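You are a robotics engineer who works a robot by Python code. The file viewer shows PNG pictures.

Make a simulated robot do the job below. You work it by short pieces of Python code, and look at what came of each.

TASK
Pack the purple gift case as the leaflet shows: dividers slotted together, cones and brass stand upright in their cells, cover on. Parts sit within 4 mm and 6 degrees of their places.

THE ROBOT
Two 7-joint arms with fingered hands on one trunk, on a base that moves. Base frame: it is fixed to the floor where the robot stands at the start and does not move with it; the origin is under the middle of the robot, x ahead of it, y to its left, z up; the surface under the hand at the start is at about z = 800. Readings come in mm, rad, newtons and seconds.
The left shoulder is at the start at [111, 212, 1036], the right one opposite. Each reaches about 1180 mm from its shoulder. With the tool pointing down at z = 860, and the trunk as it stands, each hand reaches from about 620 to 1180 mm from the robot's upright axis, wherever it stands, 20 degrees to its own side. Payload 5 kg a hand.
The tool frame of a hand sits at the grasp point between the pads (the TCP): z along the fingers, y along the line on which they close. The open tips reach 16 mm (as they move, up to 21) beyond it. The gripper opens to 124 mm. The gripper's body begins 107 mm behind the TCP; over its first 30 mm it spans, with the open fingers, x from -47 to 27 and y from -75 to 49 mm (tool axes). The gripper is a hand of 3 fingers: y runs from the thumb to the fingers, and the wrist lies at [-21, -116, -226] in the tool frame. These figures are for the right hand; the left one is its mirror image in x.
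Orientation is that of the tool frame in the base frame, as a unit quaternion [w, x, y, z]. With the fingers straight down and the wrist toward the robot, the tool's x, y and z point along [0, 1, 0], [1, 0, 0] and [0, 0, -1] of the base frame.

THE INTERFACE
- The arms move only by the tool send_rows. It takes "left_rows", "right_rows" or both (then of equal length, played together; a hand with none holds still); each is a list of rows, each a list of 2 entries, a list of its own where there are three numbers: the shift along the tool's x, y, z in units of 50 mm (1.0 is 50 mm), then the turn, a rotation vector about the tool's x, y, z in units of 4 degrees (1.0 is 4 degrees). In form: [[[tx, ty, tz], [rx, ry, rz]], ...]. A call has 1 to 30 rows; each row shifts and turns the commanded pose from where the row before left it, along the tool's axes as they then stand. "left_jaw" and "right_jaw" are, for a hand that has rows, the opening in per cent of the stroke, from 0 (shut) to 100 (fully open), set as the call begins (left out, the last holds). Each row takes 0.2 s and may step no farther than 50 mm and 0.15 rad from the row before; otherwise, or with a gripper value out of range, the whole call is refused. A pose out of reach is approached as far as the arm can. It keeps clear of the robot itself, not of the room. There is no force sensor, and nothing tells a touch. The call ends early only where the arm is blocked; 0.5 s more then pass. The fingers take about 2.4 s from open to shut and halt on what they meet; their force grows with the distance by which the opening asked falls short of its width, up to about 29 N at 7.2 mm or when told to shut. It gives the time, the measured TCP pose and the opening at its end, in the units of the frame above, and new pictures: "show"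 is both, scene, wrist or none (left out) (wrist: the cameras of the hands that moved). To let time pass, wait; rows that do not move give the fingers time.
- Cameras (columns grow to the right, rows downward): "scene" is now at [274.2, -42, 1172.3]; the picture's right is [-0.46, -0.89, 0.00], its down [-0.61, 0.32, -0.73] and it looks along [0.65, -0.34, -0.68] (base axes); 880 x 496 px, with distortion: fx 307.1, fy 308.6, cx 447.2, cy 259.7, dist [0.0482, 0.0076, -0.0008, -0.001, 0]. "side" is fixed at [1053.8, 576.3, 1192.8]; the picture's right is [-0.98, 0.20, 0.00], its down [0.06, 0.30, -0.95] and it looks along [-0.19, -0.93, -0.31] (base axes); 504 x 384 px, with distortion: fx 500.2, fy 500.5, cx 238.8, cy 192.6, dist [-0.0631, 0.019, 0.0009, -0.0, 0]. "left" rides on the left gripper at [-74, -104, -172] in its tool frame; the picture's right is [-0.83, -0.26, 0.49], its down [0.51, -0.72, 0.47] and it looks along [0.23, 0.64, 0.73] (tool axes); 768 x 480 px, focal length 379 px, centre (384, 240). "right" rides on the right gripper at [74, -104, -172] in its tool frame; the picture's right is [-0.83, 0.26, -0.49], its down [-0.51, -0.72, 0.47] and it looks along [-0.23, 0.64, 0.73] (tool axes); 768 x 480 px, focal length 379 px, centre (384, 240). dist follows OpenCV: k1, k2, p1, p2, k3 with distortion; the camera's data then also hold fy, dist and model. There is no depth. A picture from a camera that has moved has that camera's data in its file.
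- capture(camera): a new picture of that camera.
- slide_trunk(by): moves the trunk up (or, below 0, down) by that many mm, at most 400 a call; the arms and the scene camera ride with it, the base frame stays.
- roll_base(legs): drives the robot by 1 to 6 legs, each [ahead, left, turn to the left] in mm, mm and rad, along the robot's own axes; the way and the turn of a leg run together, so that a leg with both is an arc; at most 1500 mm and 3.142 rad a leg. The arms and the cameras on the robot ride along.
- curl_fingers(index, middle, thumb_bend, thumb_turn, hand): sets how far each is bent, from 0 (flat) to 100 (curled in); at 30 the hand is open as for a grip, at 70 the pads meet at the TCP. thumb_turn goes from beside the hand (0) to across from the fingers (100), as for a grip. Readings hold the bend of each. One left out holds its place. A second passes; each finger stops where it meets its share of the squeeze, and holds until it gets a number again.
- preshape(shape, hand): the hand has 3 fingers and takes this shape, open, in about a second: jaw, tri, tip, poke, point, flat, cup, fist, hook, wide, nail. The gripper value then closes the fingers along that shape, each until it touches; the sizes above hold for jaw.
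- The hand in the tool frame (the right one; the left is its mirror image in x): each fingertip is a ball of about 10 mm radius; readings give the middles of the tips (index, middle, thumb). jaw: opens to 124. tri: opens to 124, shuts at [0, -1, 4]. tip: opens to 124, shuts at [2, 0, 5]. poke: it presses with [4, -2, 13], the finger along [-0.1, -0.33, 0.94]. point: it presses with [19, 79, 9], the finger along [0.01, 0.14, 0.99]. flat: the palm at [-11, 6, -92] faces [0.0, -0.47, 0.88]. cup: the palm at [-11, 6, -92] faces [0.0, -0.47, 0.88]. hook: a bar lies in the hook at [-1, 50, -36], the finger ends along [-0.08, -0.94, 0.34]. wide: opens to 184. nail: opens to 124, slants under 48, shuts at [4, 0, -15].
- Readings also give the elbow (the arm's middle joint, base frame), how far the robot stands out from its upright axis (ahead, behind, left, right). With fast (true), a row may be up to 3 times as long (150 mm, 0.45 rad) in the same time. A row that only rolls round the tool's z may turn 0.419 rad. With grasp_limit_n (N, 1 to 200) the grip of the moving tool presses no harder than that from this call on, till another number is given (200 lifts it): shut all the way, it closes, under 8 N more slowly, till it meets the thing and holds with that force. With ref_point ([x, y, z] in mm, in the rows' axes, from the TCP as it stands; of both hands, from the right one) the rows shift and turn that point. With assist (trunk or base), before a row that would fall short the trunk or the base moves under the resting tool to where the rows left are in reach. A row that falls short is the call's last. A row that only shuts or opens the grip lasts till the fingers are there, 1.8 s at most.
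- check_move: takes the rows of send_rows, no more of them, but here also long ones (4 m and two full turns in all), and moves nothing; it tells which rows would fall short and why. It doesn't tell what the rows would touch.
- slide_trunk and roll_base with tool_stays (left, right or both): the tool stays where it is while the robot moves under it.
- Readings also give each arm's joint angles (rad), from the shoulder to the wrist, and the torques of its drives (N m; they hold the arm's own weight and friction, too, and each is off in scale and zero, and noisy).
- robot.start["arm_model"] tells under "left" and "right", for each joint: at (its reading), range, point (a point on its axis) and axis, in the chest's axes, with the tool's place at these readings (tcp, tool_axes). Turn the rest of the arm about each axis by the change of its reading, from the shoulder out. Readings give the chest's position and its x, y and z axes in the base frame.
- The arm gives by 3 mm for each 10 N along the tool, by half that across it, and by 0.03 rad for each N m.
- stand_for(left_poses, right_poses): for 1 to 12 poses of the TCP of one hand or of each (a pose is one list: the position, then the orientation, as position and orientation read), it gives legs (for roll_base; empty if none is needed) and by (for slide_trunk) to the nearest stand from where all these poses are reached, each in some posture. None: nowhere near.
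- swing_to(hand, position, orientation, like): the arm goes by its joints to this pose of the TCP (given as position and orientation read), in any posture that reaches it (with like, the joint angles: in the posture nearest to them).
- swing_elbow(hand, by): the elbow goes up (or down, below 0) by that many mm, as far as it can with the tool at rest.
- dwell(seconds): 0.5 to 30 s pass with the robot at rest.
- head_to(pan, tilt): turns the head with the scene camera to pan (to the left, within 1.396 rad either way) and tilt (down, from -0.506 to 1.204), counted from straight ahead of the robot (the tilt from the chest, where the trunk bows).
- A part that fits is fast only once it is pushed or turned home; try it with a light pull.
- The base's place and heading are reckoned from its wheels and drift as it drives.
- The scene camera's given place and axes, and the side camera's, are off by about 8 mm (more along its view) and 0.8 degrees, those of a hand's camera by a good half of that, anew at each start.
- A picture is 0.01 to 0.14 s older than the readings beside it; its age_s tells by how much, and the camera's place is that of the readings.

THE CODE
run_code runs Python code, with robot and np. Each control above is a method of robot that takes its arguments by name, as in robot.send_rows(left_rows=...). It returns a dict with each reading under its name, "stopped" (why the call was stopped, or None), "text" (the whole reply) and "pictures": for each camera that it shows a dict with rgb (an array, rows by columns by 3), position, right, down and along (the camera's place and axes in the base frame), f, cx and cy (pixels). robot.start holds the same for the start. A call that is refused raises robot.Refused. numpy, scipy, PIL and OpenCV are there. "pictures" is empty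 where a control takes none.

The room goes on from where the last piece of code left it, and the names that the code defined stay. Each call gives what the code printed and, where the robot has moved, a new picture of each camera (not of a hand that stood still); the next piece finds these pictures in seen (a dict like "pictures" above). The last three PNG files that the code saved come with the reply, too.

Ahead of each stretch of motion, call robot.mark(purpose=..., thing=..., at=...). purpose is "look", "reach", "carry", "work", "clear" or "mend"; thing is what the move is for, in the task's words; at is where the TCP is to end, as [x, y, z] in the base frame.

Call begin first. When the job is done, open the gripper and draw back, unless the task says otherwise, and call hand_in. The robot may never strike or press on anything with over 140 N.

Request:
begin()

```text
The code runs in /workdir/runs/start0.
time: 0.0
left_position: [832.7, 39.7, 1098.5]
left_orientation: [0.001, 0.707, 0.707, 0.0]
left_finger_gap: 123.7
left_shape: jaw
left_bend: [30.0, 30.0, 30.0, 97.0]
left_fingertips: [[-9.4, 71.3, 3.7], [15.2, 70.9, 5.2], [0.0, -72.2, 1.6]]
left_joint angles: [2.131, 0.316, -0.733, 1.616, 0.792, -2.011, 0.801]
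left_joint torques: [43.05, -1.2, 12.44, 2.81, -1.26, 0.65, 0.16]
left_elbow: [570.3, 337.7, 1009.6]
right_position: [577.3, -504.6, 1044.0]
right_orientation: [0.0, 0.707, 0.707, -0.001]
right_finger_gap: 123.5
right_shape: jaw
right_bend: [30.0, 30.0, 30.0, 97.0]
right_fingertips: [[8.8, 70.9, 3.4], [-16.0, 72.0, 4.7], [-0.1, -72.4, 1.3]]
right_joint angles: [0.607, 1.489, 0.7, 2.086, 1.508, -1.588, 0.461]
right_joint torques: [13.1, 34.16, 14.23, 0.79, -0.6, 1.58, -0.05]
right_elbow: [137.3, -689.6, 1016.6]
trunk travel left (down, up): [-225.0, 338.0]
robot x, y, heading: [-1.5, 1.7, -0.004]
stands out: [928.0, 302.0, 429.0, 771.0]
chest position: [95.0, -0.1, 1049.0]
chest axes: [[0.7808, 0.0, -0.6248], [0.0, 1.0, 0.0], [0.6248, 0.0, 0.7808]]
head pan, tilt: [-0.48, 0.752]
at 0 s; pictures: scene, right, left, side
```

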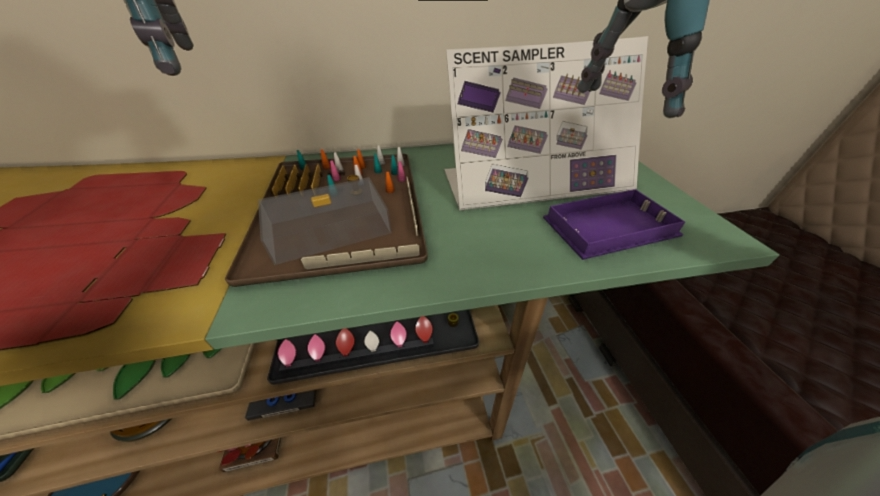

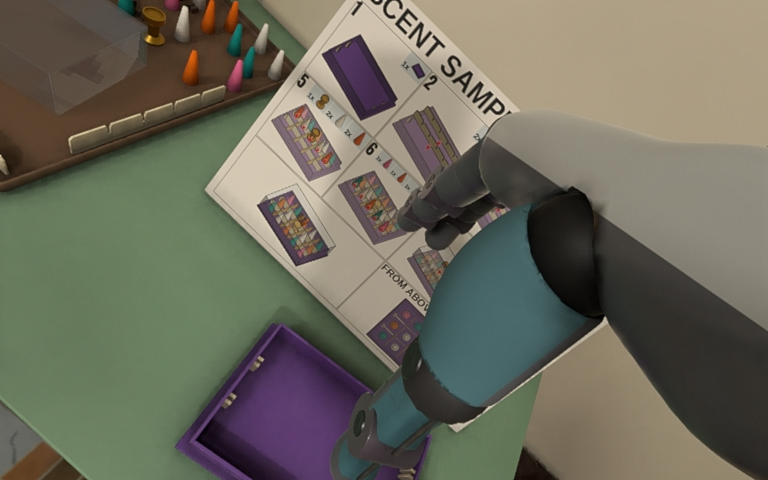

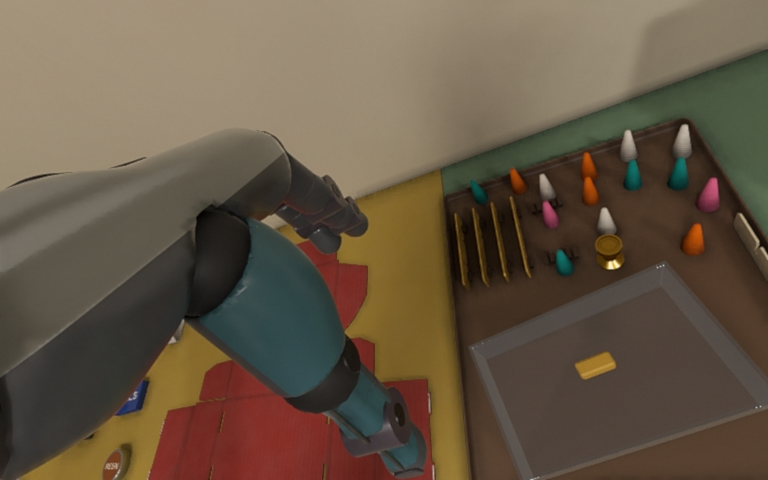

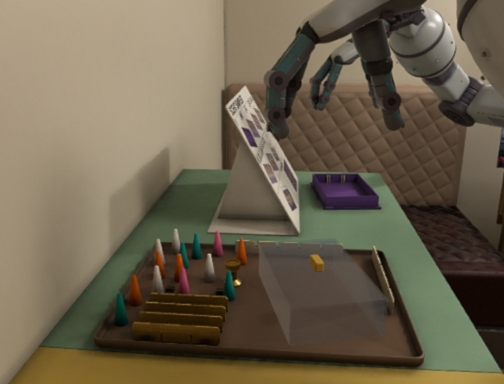

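```python
import numpy as np, cv2, json
from PIL import Image
st=robot.start
print(st.keys())
P=st['pictures']
for k,v in P.items():
    print(k,{a:(b if a!='rgb' else b.shape) for a,b in v.items()})
    Image.fromarray(v['rgb']).save(f's0_{k}.png')
def crop(img,box,s,name):
    im=Image.fromarray(img).crop(box)
    im=im.resize((int(im.width*s),int(im.height*s)),Image.BICUBIC)
    im.save(name)
crop(P['scene']['rgb'],(435,25,665,220),5,'a.png')
crop(P['right']['rgb'],(190,0,520,400),3,'b.png')
print(st['arm_model'])
print(st['text'])
```

```text
dict_keys(['stopped', 'text', 'time', 'left_position', 'left_orientation', 'left_finger_gap', 'left_shape', 'left_bend', 'left_fingertips', 'left_joint angles', 'left_joint torques', 'left_elbow', 'right_position', 'right_orientation', 'right_finger_gap', 'right_shape', 'right_bend', 'right_fingertips', 'right_joint angles', 'right_joint torques', 'right_elbow', 'trunk travel left (down, up)', 'robot x, y, heading', 'stands out', 'chest position', 'chest axes', 'head pan, tilt', 'pictures', 'arm_model'])
scene {'position': array([ 274.2,  -42. , 1172.3]), 'right': array([-0.4613, -0.8873,  0.    ]), 'down': array([-0.6063,  0.3152, -0.7301]), 'along': array([ 0.6478, -0.3368, -0.6833]), 'f': 307.1, 'cx': 447.2, 'cy': 259.7, 'fy': 308.6, 'dist': array([ 0.0482,  0.0076, -0.0008, -0.001 ,  0.    ]), 'model': 'radial', 'age_s': 0.077, 'rgb': (496, 880, 3)}
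right {'position': array([ 473.5, -431.6, 1215.9]), 'right': array([ 0.2628, -0.8295,  0.4929]), 'down': array([-0.7218, -0.508 , -0.47  ]), 'along': array([ 0.6402, -0.2323, -0.7322]), 'f': 379.2, 'cx': 384.0, 'cy': 240.0, 'age_s': 0.102, 'rgb': (480, 768, 3)}
left {'position': array([ 728.1,  -34.3, 1271.7]), 'right': array([-0.2622, -0.8297, -0.4929]), 'down': array([-0.7215,  0.5076, -0.4708]), 'along': array([ 0.6408,  0.2322, -0.7318]), 'f': 379.2, 'cx': 384.0, 'cy': 240.0, 'age_s': 0.073, 'rgb': (480, 768, 3)}
side {'position': array([1053.8,  576.3, 1192.8]), 'right': array([-0.9789,  0.2041,  0.    ]), 'down': array([ 0.063 ,  0.3022, -0.9512]), 'along': array([-0.1942, -0.9311, -0.3087]), 'f': 500.2, 'cx': 238.8, 'cy': 192.6, 'fy': 500.5, 'dist': array([-0.0631,  0.019 ,  0.0009, -0.    ,  0.    ]), 'model': 'radial', 'age_s': 0.091, 'rgb': (384, 504, 3)}
{'left': {'at': [2.13157, 0.31625, -0.73269, 1.6167, 0.79186, -2.0101, 0.80023], 'range': [[-1.15192, 2.96706], [-0.40143, 2.56563], [-2.56563, 2.56563], [0.03491, 2.51327], [-2.86234, 2.86234], [-2.00713, 2.00713], [-3.00197, 3.00197]], 'point': [[20.0, 127.9, 0.0], [20.0, 211.7, 0.0], [135.5, 256.4, 72.5], [397.2, 337.7, 268.4], [389.5, 256.1, 388.9], [312.7, 61.1, 604.0], [366.0, 61.1, 590.4]], 'axis': [[0.0, -1.0, 0.0], [-0.5318, 0.0, 0.8469], [-0.8048, -0.3111, -0.5054], [0.5516, -0.7064, -0.4435], [0.2558, 0.6494, -0.7162], [-0.1776, -0.6966, -0.6951], [-0.9689, -0.0001, 0.2476]], 'slides': [False, False, False, False, False, False, False], 'tcp': [544.0, 39.7, 500.2], 'tool_axes': [[-0.0002, 1.0, -0.0001], [0.7808, 0.0002, 0.6247], [0.6247, 0.0, -0.7808]]}, 'right': {'at': [0.6079, 1.48807, 0.69988, 2.08602, 1.50884, -1.58895, 0.46077], 'range': [[-1.15192, 2.96706], [-0.40143, 2.56563], [-2.56563, 2.56563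], [0.03491, 2.51327], [-2.86234, 2.86234], [-2.00713, 2.00713], [-3.00197, 3.00197]], 'point': [[20.0, -128.0, 0.0], [20.0, -211.7, 0.0], [26.8, -354.8, -9.7], [52.0, -690.4, 2.1], [86.9, -659.7, 140.3], [148.1, -526.1, 402.2], [201.4, -526.2, 388.6]], 'axis': [[0.0, -1.0, 0.0], [-0.8208, 0.0, -0.5712], [0.0472, -0.9966, -0.0679], [-0.9641, -0.0632, 0.2577], [0.204, 0.4446, 0.8722], [0.1097, -0.8957, 0.431], [0.9689, -0.0003, -0.2473]], 'slides': [False, False, False, False, False, False, False], 'tcp': [379.5, -504.9, 298.5], 'tool_axes': [[0.0003, 1.0, -0.0002], [0.7806, -0.0001, 0.625], [0.625, -0.0003, -0.7806]]}}
time: 0.0
left_position: [832.7, 39.7, 1098.5]
left_orientation: [0.001, 0.707, 0.707, 0.0]
left_finger_gap: 123.7
left_shape: jaw
left_bend: [30.0, 30.0, 30.0, 97.0]
left_fingertips: [[-9.4, 71.3, 3.7], [15.2, 70.9, 5.2], [0.0, -72.2, 1.6]]
left_joint angles: [2.131, 0.316, -0.733, 1.616, 0.792, -2.011, 0.801]
left_joint torques: [43.05, -1.2, 12.44, 2.81, -1.26, 0.65, 0.16]
left_elbow: [570.3, 337.7, 1009.6]
right_position: [577.3, -504.6, 1044.0]
right_orientation: [0.0, 0.707, 0.707, -0.001]
right_finger_gap: 123.5
right_shape: jaw
right_bend: [30.0, 30.0, 30.0, 97.0]
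right_fingertips: [[8.8, 70.9, 3.4], [-16.0, 72.0, 4.7], [-0.1, -72.4, 1.3]]
right_joint angles: [0.607, 1.489, 0.7, 2.086, 1.508, -1.588, 0.461]
right_joint torques: [13.1, 34.16, 14.23, 0.79, -0.6, 1.58, -0.05]
right_elbow: [137.3, -689.6, 1016.6]
trunk travel left (down, up): [-225.0, 338.0]
robot x, y, heading: [-1.5, 1.7, -0.004]
stands out: [928.0, 302.0, 429.0, 771.0]
chest position: [95.0, -0.1, 1049.0]
chest axes: [[0.7808, 0.0, -0.6248], [0.0, 1.0, 0.0], [0.6248, 0.0, 0.7808]]
head pan, tilt: [-0.48, 0.752]
at 0 s; pictures: s0_side.png, a.png, b.png
```

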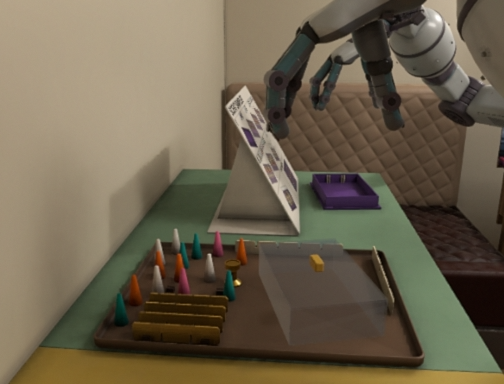

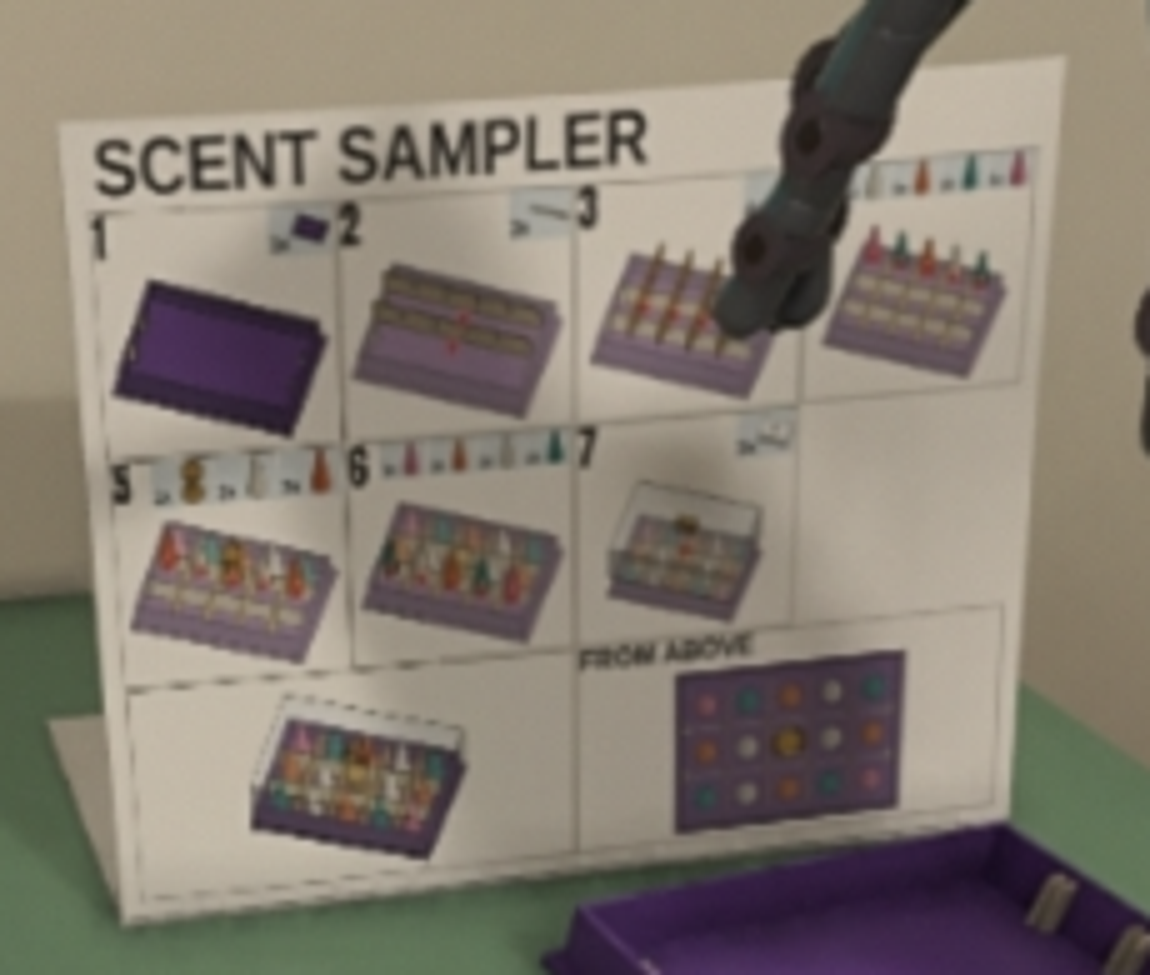

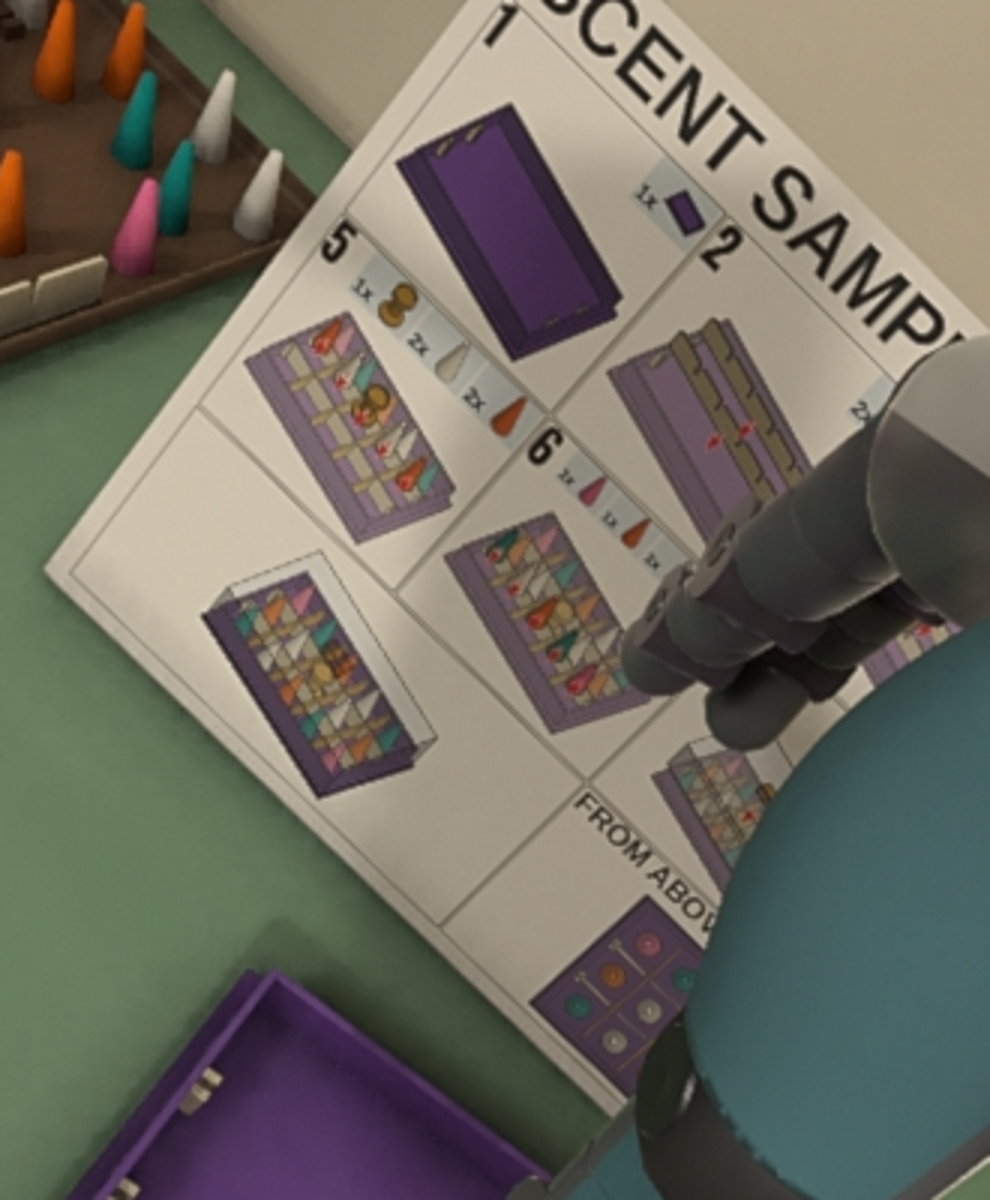

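```python
def avg(cam,n=8):
    ims=[]
    for i in range(n):
        r=robot.capture(camera=cam)
        p=r['pictures'][cam]
        ims.append(p['rgb'].astype(np.float32))
    q=dict(p); q['rgb']=np.clip(np.mean(ims,0)+.5,0,255).astype(np.uint8)
    q['time']=r.get('time')
    return q
A0={c:avg(c,6) for c in ['scene','side','left','right']}
print({c:A0[c]['time'] for c in A0})
crop(A0['left']['rgb'],(430,100,768,320),4,'a.png')
crop(A0['side']['rgb'],(90,215,430,370),4,'b.png')
crop(A0['scene']['rgb'],(220,135,440,295),6,'c.png')
```

```text
{'scene': None, 'side': None, 'left': None, 'right': None}
at 0 s; pictures: a.png, b.png, c.png
```

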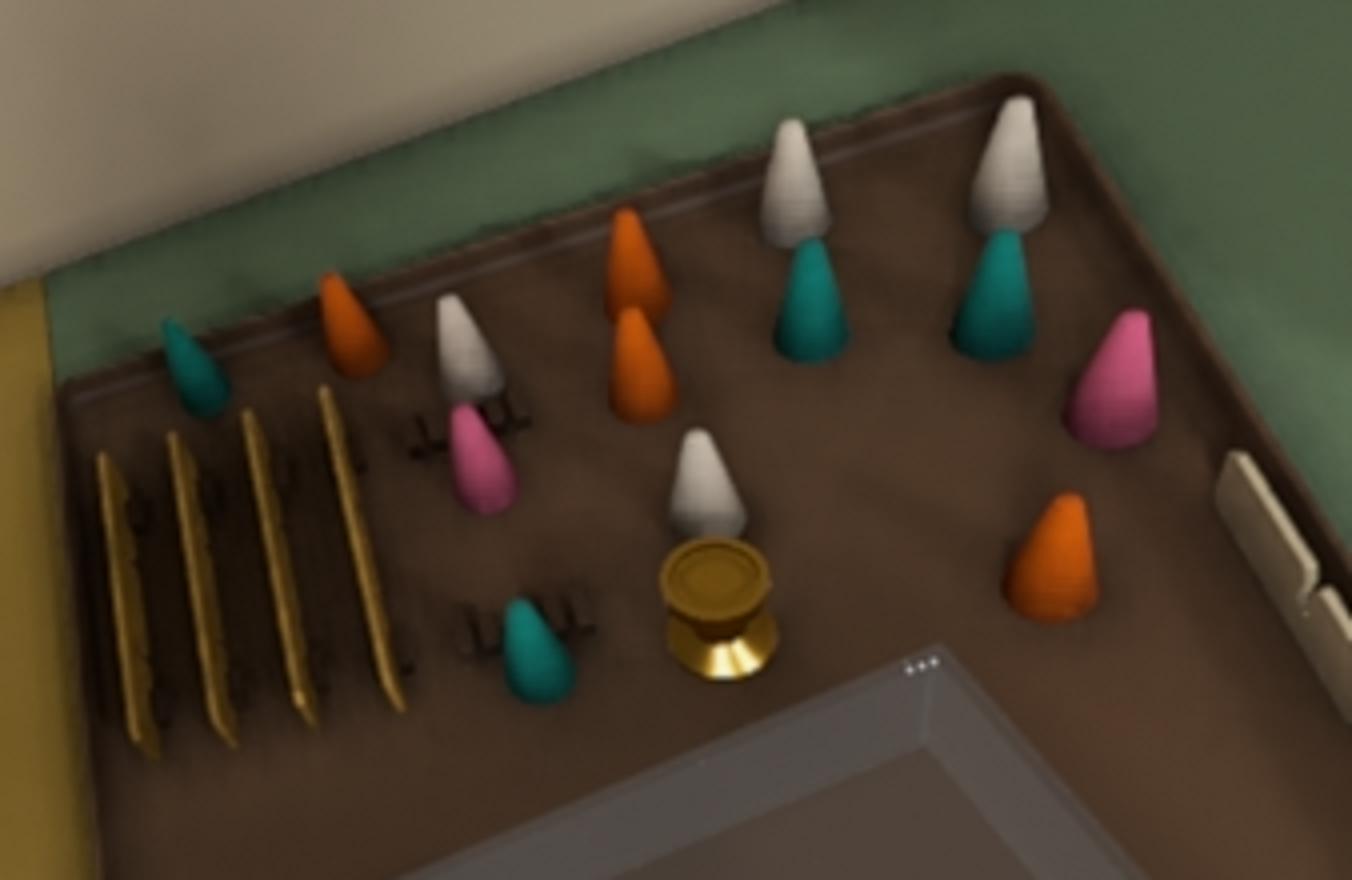

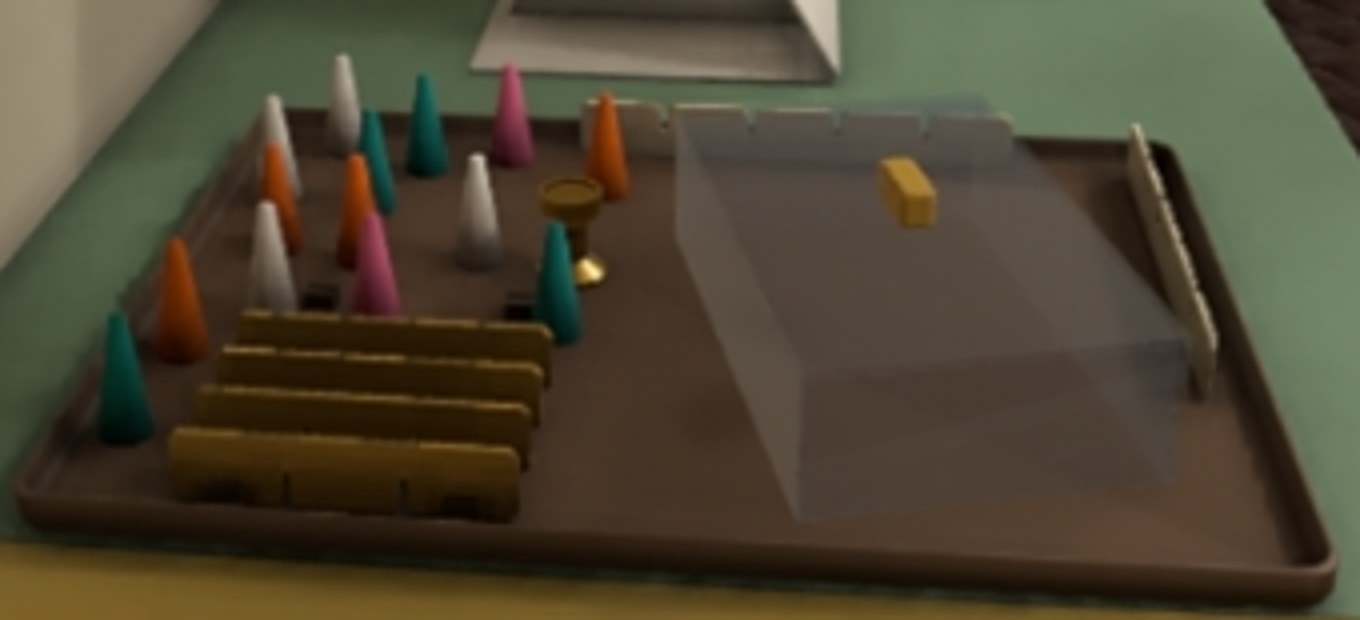

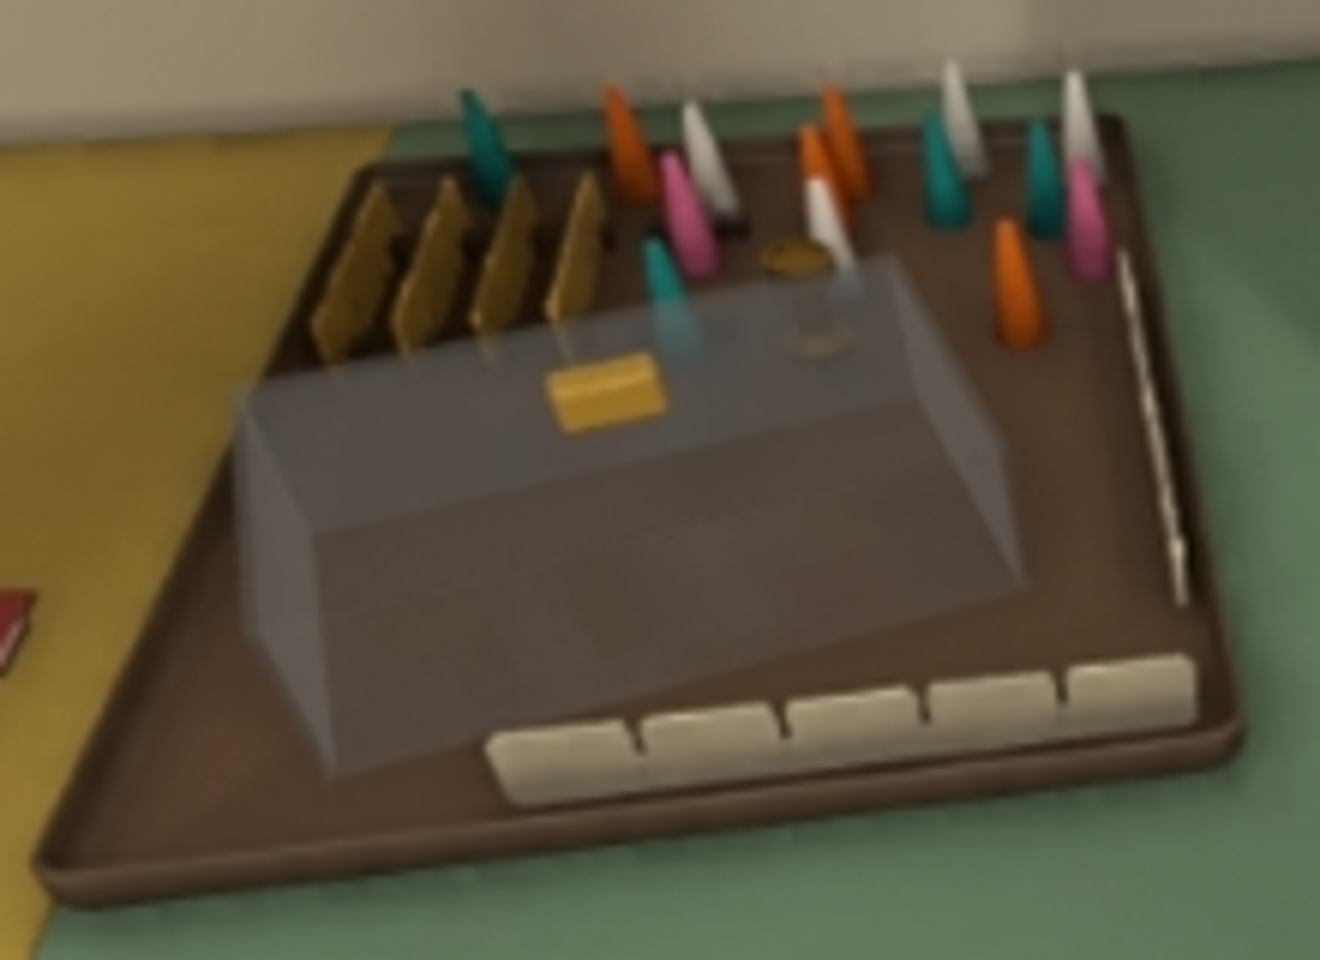

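```python
crop(A0['right']['rgb'],(0,0,310,200),4,'a.png')
crop(A0['right']['rgb'],(160,300,460,480),4,'b.png')
crop(A0['scene']['rgb'],(530,175,700,270),8,'c.png')
```

```text
at 0 s; pictures: a.png, b.png, c.png
```

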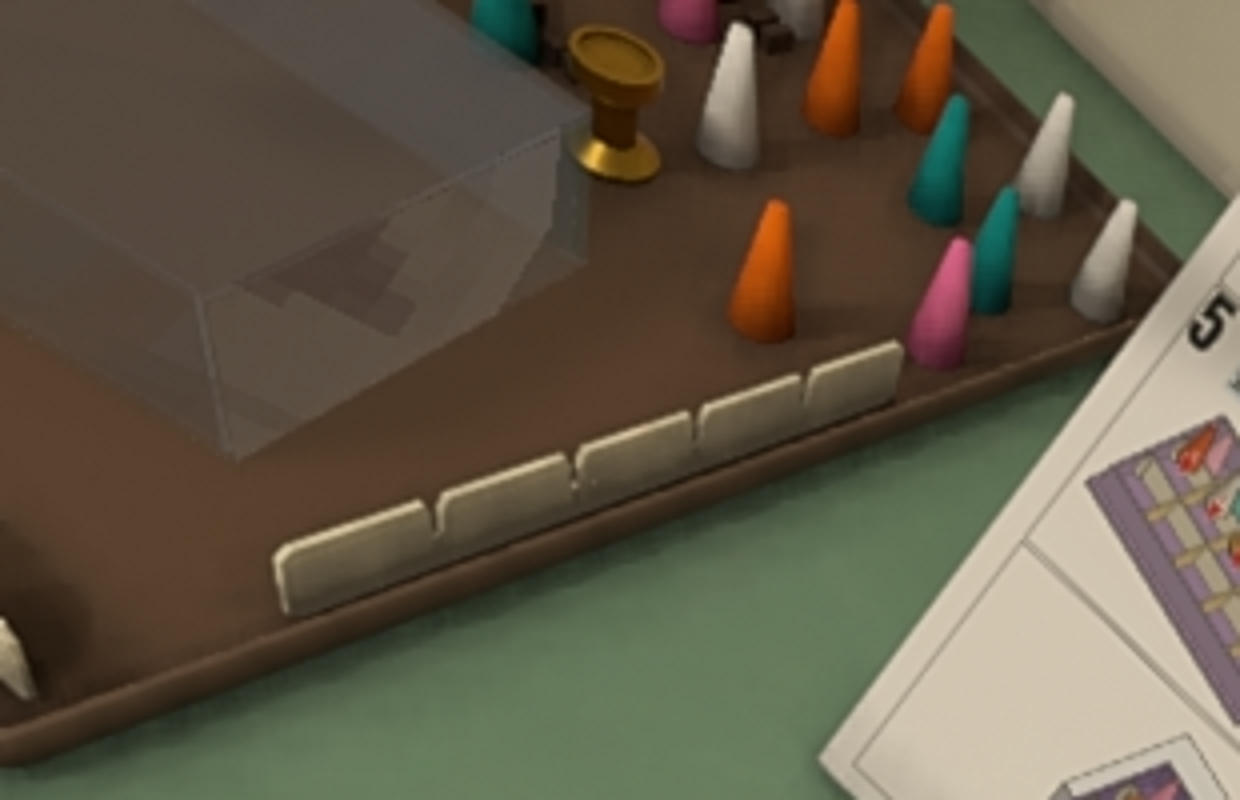

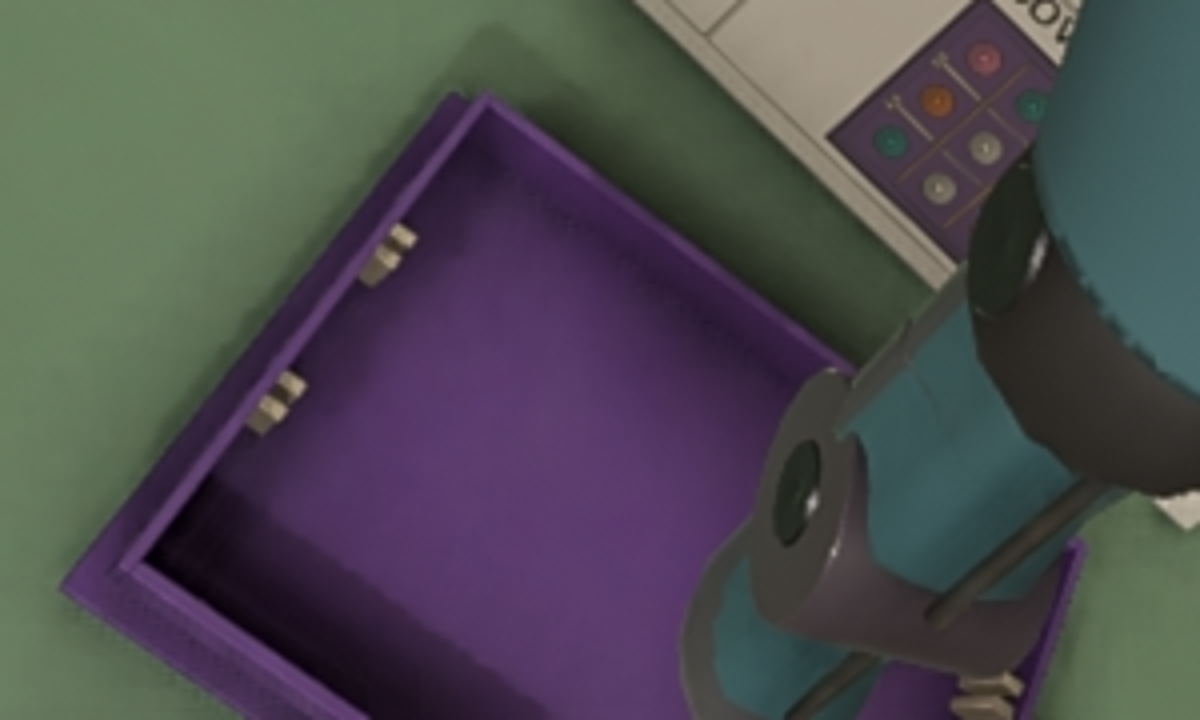

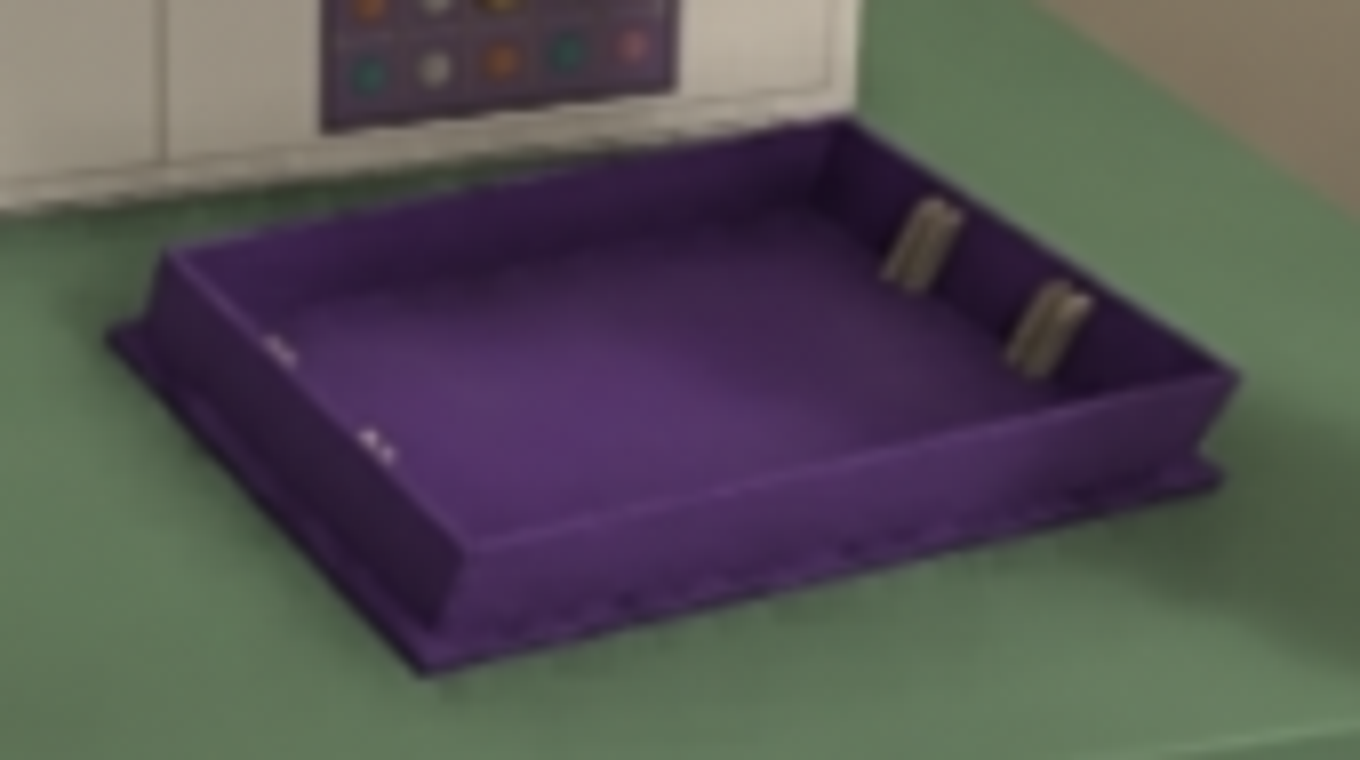

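```python
crop(A0['side']['rgb'],(290,160,400,225),10,'a.png')
crop(A0['left']['rgb'],(450,240,768,480),4,'b.png')
# rectify leaflet
img=A0['scene']['rgb']
src=np.float32([[435+60/5,25+123/5],[435+1066/5,25+57/5],[435+1010/5,25+820/5],[435+124/5,25+922/5]])
H=cv2.getPerspectiveTransform(src,np.float32([[0,0],[1200,0],[1200,950],[0,950]]))
Image.fromarray(cv2.warpPerspective(img,H,(1200,950),flags=cv2.INTER_CUBIC)).save('c.png')
```

```text
at 0 s; pictures: a.png, b.png, c.png
```

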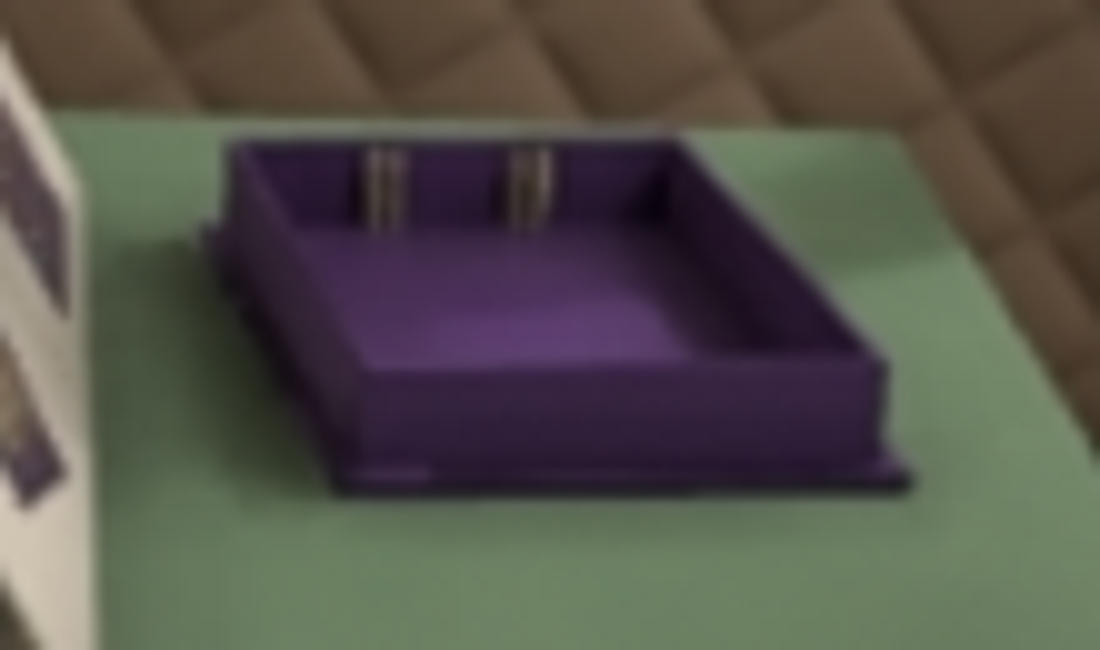

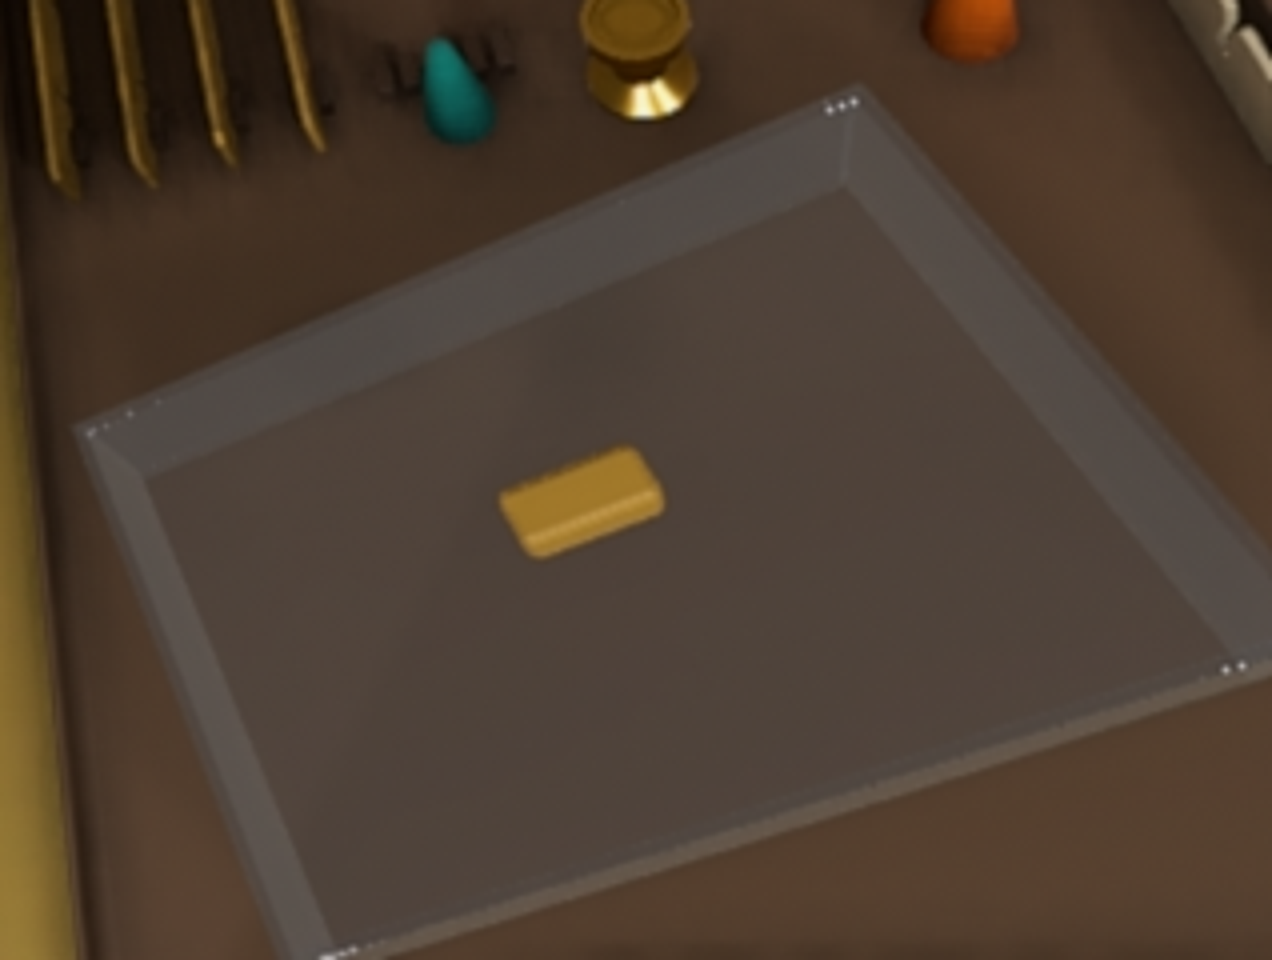

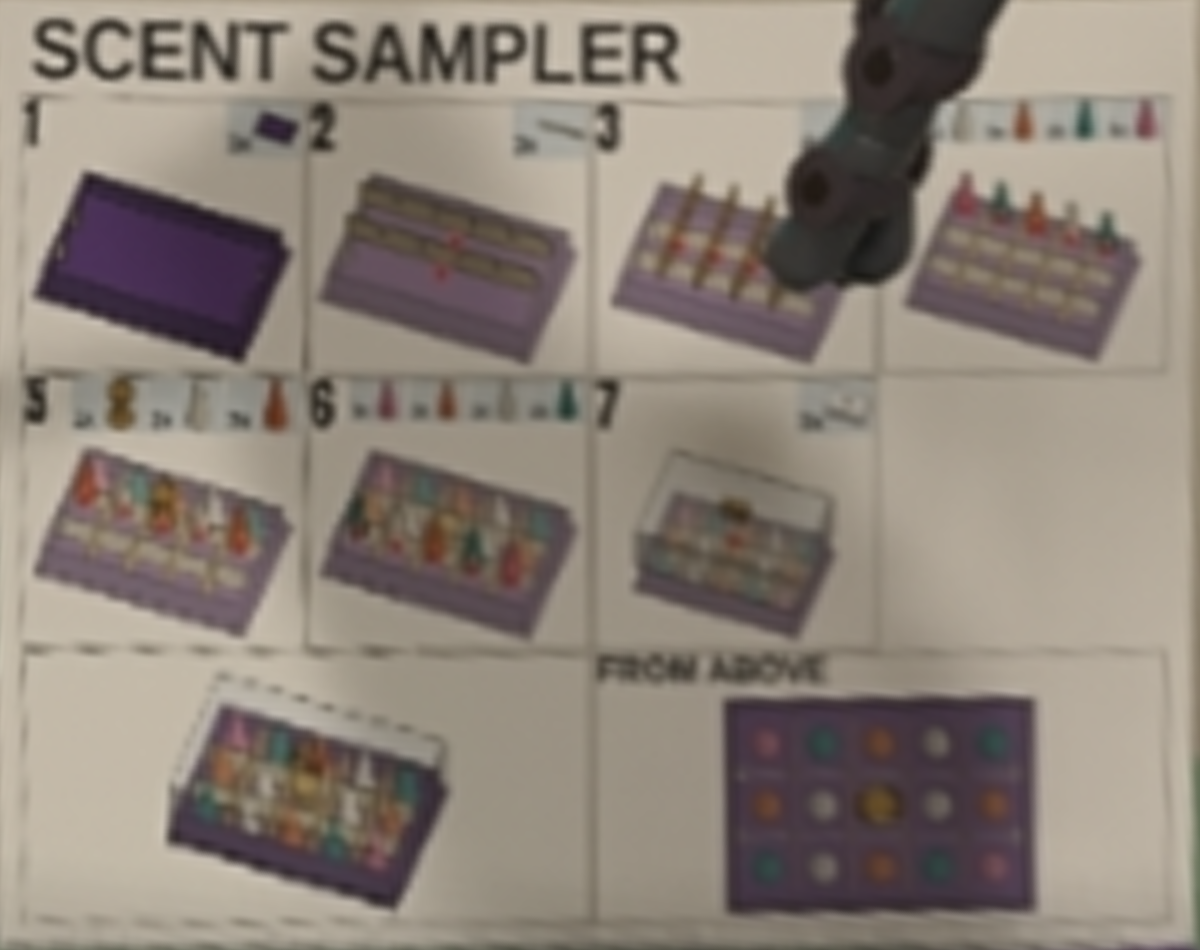

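```python
from scipy.spatial.transform import Rotation as Rot
from scipy.optimize import least_squares
np.set_printoptions(precision=2,suppress=True,linewidth=150)
def camR(p):
    R=np.stack([p['right'],p['down'],p['along']],1).astype(float)
    u,s,vt=np.linalg.svd(R); return u@vt
def mkcam(p,d=None):
    R=camR(p); c=np.array(p['position'],float)
    if d is not None:
        c=c+R@d[:3]; R=R@Rot.from_rotvec(d[3:6]).as_matrix()
    return dict(R=R,c=c,f=p['f'],fy=p.get('fy',p['f']),cx=p['cx'],cy=p['cy'],dist=np.array(p.get('dist',np.zeros(5)),float),rgb=p['rgb'])
def proj(C,X):
    X=np.asarray(X,float); Y=(X-C['c'])@C['R']
    x=Y[...,0]/Y[...,2]; y=Y[...,1]/Y[...,2]
    k1,k2,p1,p2,k3=C['dist']; r2=x*x+y*y; g=1+k1*r2+k2*r2*r2+k3*r2**3
    xd=x*g+2*p1*x*y+p2*(r2+2*x*x); yd=y*g+p1*(r2+2*y*y)+2*p2*x*y
    return np.stack([C['f']*xd+C['cx'],C['fy']*yd+C['cy']],-1)
def ray(C,uv):
    xd=(uv[0]-C['cx'])/C['f']; yd=(uv[1]-C['cy'])/C['fy']; x,y=xd,yd
    k1,k2,p1,p2,k3=C['dist']
    for i in range(30):
        r2=x*x+y*y; g=1+k1*r2+k2*r2*r2+k3*r2**3
        x=(xd-2*p1*x*y-p2*(r2+2*x*x))/g; y=(yd-p1*(r2+2*y*y)-2*p2*x*y)/g
    d=C['R']@np.array([x,y,1.]); return d/np.linalg.norm(d)
def onz(C,uv,z):
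    d=ray(C,uv); return C['c']+d*(z-C['c'][2])/d[2]
def tri(lst):
    A=np.zeros((3,3)); b=np.zeros(3)
    for C,uv in lst:
        d=ray(C,uv); M=np.eye(3)-np.outer(d,d); A+=M; b+=M@C['c']
    return np.linalg.solve(A,b)
OBS=[]
def add(view,org,s,d):
    for k,(u,v) in d.items(): OBS.append((view,k,np.array([org[0]+u/s,org[1]+v/s])))
add('left',(430,100),4,dict(T1=(172,322),O1=(331,277),W1=(448,300),O2=(625,213),W2=(792,124),W3=(1020,102),P1=(463,409),O3=(631,312),T2=(811,243),T3=(1007,235),P2=(1135,316),W4=(697,434),T4=(519,604),O4=(1070,498),B=(715,577),
   S1b=(102,456),S2b=(173,435),S3b=(247,413),S4b=(323,388),cvBR=(942,644),L1b=(1238,455)))
add('side',(90,215),4,dict(T1=(116,314),O1=(177,240),W1=(266,204),O2=(273,147),W2=(272,98),W3=(343,57),P1=(371,214),O3=(357,156),T2=(370,112),T3=(423,75),P2=(510,66),W4=(477,156),T4=(556,223),O4=(606,94),B=(571,191),
   cvBL=(801,375),cvBLb=(801,521),cvFL=(1185,338),cvFR=(985,95),cvBR=(675,110)))
add('scene',(220,135),6,dict(T1=(467,92),O1=(611,87),W1=(692,103),O2=(830,87),W2=(950,63),W3=(1073,72),P1=(670,154),O3=(809,127),T2=(933,112),T3=(1038,120),P2=(1080,161),W4=(817,180),T4=(654,240),O4=(1004,221),B=(796,257),
   S1b=(378,183),S2b=(448,179),S3b=(518,177),S4b=(589,173),cvBR=(893,255),cvBL=(235,392),cvFLb=(330,780),cvFRb=(1028,585),cvFR=(1003,437),L1b=(1122,252)))
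add('right',(0,0),4,dict(O2=(942,8),W4=(740,26),T2=(958,99),W2=(1065,97),T3=(1008,191),W3=(1127,203),P2=(960,241),O4=(777,204),B=(616,55),cvFRb=(236,461),cvFR=(198,293),cvBR=(590,113),cvBRb=(587,262),L1b=(897,342)))
add('left',(450,240),4,dict(cvBL=(72,428),cvBLb=(143,478),cvBRb=(848,185)))
add('scene',(530,175),8,dict(cBL=(168,250),cBR=(845,116),cFR=(1241,374),cFL=(468,550),fFL=(422,670),fBL=(105,333)))
add('right',(160,300),4,dict(cBL=(487,92),cFL=(120,568),cBR=(1085,542),fFL=(62,586),fBL=(452,92)))
add('side',(290,160),10,dict(cBL=(362,372),cFL=(888,365),cBR=(228,141),cFR=(680,138),fFL=(914,476),fBL=(333,480)))
# fingertips seen by the fixed cameras are added later
names=sorted({o[1] for o in OBS}); names=[n for n in names if sum(o[1]==n for o in OBS)>1]
cams=['scene','side','left','right']
C0={c:mkcam(A0[c]) for c in cams}
X0=np.array([tri([(C0[o[0]],o[2]) for o in OBS if o[1]==n]) for n in names])
cones=['T1','O1','W1','O2','W2','W3','P1','O3','T2','T3','P2','W4','T4','O4']
sig={'scene':(5,0.008),'side':(5,0.008),'left':(2.7,0.005),'right':(2.7,0.005)}
def res(x,det=False):
    D={c:x[6*i:6*i+6] for i,c in enumerate(cams)}; X=dict(zip(names,x[24:].reshape(-1,3)))
    C={c:mkcam(A0[c],D[c]) for c in cams}; r=[]
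    for v,n,uv in OBS:
        if n in X:
            e=proj(C[v],X[n])-uv; r+=list(e/0.4)
            if det and np.abs(e).max()>0.7: print(v,n,e)
    for c in cams: r+=list(D[c][:3]/sig[c][0])+list(D[c][3:]/sig[c][1])
    z=np.array([X[n][2] for n in cones]); r+=list((z-z.mean())/0.3)
    z=np.array([X[n][2] for n in ['cBL','cBR','cFL','cFR']]); r+=list((z-z.mean())/0.3)
    return np.array(r)
s=least_squares(res,np.r_[np.zeros(24),X0.ravel()],loss='soft_l1',x_scale=np.r_[np.tile([1,1,1,.002,.002,.002],4),np.ones(X0.size)])
res(s.x,True)
DC={c:s.x[6*i:6*i+6] for i,c in enumerate(cams)}
XP=dict(zip(names,s.x[24:].reshape(-1,3)))
for c in cams: print(c,DC[c][:3],np.degrees(DC[c][3:]))
for n in names: print(n,XP[n])
C0={c:mkcam(A0[c],DC[c]) for c in cams}
```

```text
left T1 [-0.7  -0.09]
side cvFR [-1.04 -0.45]
side cvBR [0.42 1.31]
scene cvFR [0.04 1.14]
right cvBRb [-1.97  0.25]
left cvBRb [ 0.03 -1.71]
side fBL [0.39 0.95]
scene [  3.37   0.23 -17.41] [0.2  0.05 0.45]
side [-3.91  0.34 -3.79] [ 0.65 -0.44  0.4 ]
left [ 4.49 -0.29 -5.89] [ 0.04  0.05 -0.45]
right [-3.59 -2.55  4.39] [-0.06 -0.08  0.22]
B [ 924.28 -147.01  844.67]
L1b [ 895.63 -263.46  831.61]
O1 [1080.3  -114.86  854.78]
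O2 [1040.68 -195.06  854.64]
O3 [1007.45 -176.36  854.76]
O4 [ 894.96 -218.98  854.84]
P1 [1006.82 -121.53  854.78]
P2 [ 930.4  -262.44  854.72]
S1b [1080.74  -17.44  833.57]
S2b [1072.48  -42.88  833.52]
S3b [1065.32  -68.47  832.07]
S4b [1059.02  -94.47  830.79]
T1 [1101.33  -62.29  854.64]
T2 [ 997.72 -224.67  854.64]
T3 [ 969.53 -259.54  854.63]
T4 [ 939.19 -100.17  854.74]
W1 [1046.28 -138.99  854.85]
W2 [1038.54 -246.75  854.77]
W3 [1004.63 -289.55  854.78]
W4 [ 959.89 -165.89  854.94]
cBL [ 637.89 -474.55  832.74]
cBR [ 600.79 -675.04  832.78]
cFL [ 514.33 -451.26  832.74]
cFR [ 478.08 -651.73  832.79]
cvBL [884.37  39.53 861.63]
cvBLb [882.56  36.94 805.54]
cvBR [ 874.09 -171.85  862.58]
cvBRb [ 873.34 -170.62  806.63]
cvFR [ 741.88 -164.68  863.16]
cvFRb [ 742.52 -165.6   807.04]
fBL [ 645.19 -469.25  805.34]
fFL [ 510.06 -444.11  805.45]
at 0 s; pictures: none, as the robot has not moved
```

```python
def sc(u,v): return np.array([220+u/6,135+v/6])
def sd(u,v): return np.array([90+u/4,215+v/4])
def rt(u,v): return np.array([u/4,v/4])
def lf(u,v): return np.array([430+u/4,100+v/4])
# L1 slots
for a,b in [((430,507),(927,118)),((570,457),(838,113)),((696,413),(751,108)),((804,375),(666,104)),((277,555),(1012,118)),((900,342),(584,101))]:
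    print('L1',tri([(C0['right'],rt(*a)),(C0['side'],sd(*b))]),onz(C0['right'],rt(*a),831))
print('L1 bottom',onz(C0['right'],rt(287,613),806))
for a in [(487,738),(633,718),(778,701),(920,684),(1060,669),(1194,654)]:
    print('L2',onz(C0['scene'],sc(*a),831))
print('L2 bottom',onz(C0['scene'],sc(515,806),806),onz(C0['scene'],sc(1196,722),806))
print('L2 ends',tri([(C0['scene'],sc(487,738)),(C0['side'],sd(1212,345))]),tri([(C0['scene'],sc(1194,654)),(C0['side'],sd(1137,124))]))
for a in [(135,738),(220,728),(301,703),(396,695)]:
    print('S front',onz(C0['left'],lf(*a),831))
for a in [(102,456),(173,435),(247,413),(323,388)]:
    print('S back',onz(C0['left'],lf(*a),831))
print('S1',onz(C0['side'],sd(171,428),831),onz(C0['side'],sd(519,450),831),onz(C0['side'],sd(519,520),806))
# leaflet
print('leaf TL',tri([(C0['scene'],(447,49.6)),(C0['side'],(226,107))]))
print('leaf TR',tri([(C0['scene'],(648.2,36.4)),(C0['side'],(246,86))]))
print('leaf BL',tri([(C0['scene'],(459.8,209.4)),(C0['right'],(205,190))]))
print('leaf BR',tri([(C0['scene'],(637,189)),(C0['right'],(457,432))]))
print('table corners',onz(C0['scene'],(778,254),802),onz(C0['scene'],(206,340),802),onz(C0['scene'],(285,155),802),onz(C0['scene'],(440,146),802))
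print('tray',[onz(C0['scene'],sc(*a),815) for a in [(35,870),(1243,735),(1125,115),(358,168)]])
print('knob',tri([(C0['scene'],sc(598,368)),(C0['left'],(450+575/4,240+488/4)),(C0['side'],sd(908,176))]))
```

```text
L1 [ 744.99 -216.97  829.95] [ 743.97 -217.47  831.  ]
L1 [ 783.43 -228.94  830.94] [ 782.74 -228.84  831.  ]
L1 [ 821.58 -241.27  832.02] [ 822.11 -240.7   831.  ]
L1 [ 859.01 -252.95  832.69] [ 860.3  -252.11  831.  ]
L1 [ 708.51 -205.54  831.29] [ 708.55 -205.32  831.  ]
L1 [ 895.61 -264.52  833.06] [ 897.92 -263.64  831.  ]
L1 bottom [ 709.95 -203.89  806.  ]
L2 [717.54   0.21 831.  ]
L2 [707.12 -37.17 831.  ]
L2 [695.16 -75.17 831.  ]
L2 [ 683.23 -113.43  831.  ]
L2 [ 670.38 -151.81  831.  ]
L2 [ 658.07 -189.42  831.  ]
L2 bottom [715.83   0.67 806.  ] [ 656.41 -187.5   806.  ]
L2 ends [718.03   0.49 830.29] [ 656.09 -188.23  831.56]
S front [973.2   17.46 831.  ]
S front [961.91  -8.29 831.  ]
S front [956.39 -33.97 831.  ]
S front [943.91 -59.42 831.  ]
S back [1082.83  -17.42  831.  ]
S back [1074.47  -43.08  831.  ]
S back [1066.16  -68.76  831.  ]
S back [1058.87  -94.54  831.  ]
S1 [1084.57  -22.55  831.  ] [972.5  14.7 831. ] [973.46  17.17 806.  ]
leaf TL [ 891.81 -370.77 1066.31]
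leaf TR [ 766.09 -767.38 1066.92]
leaf BL [ 751.52 -326.3   806.32]
leaf BR [ 626.56 -728.2   805.66]
table corners [ 365.21 -746.07  802.  ] [639.11 144.   802.  ] [1218.86  -28.51  802.  ] [1075.62 -442.24  802.  ]
tray [array([739.12, 114.94, 815.  ]), array([ 635.2 , -193.92,  815.  ]), array([1042.21, -324.93,  815.  ]), array([1142.48,  -10.43,  815.  ])]
knob [813.72 -62.44 879.09]
at 0 s; pictures: none, as the robot has not moved
```

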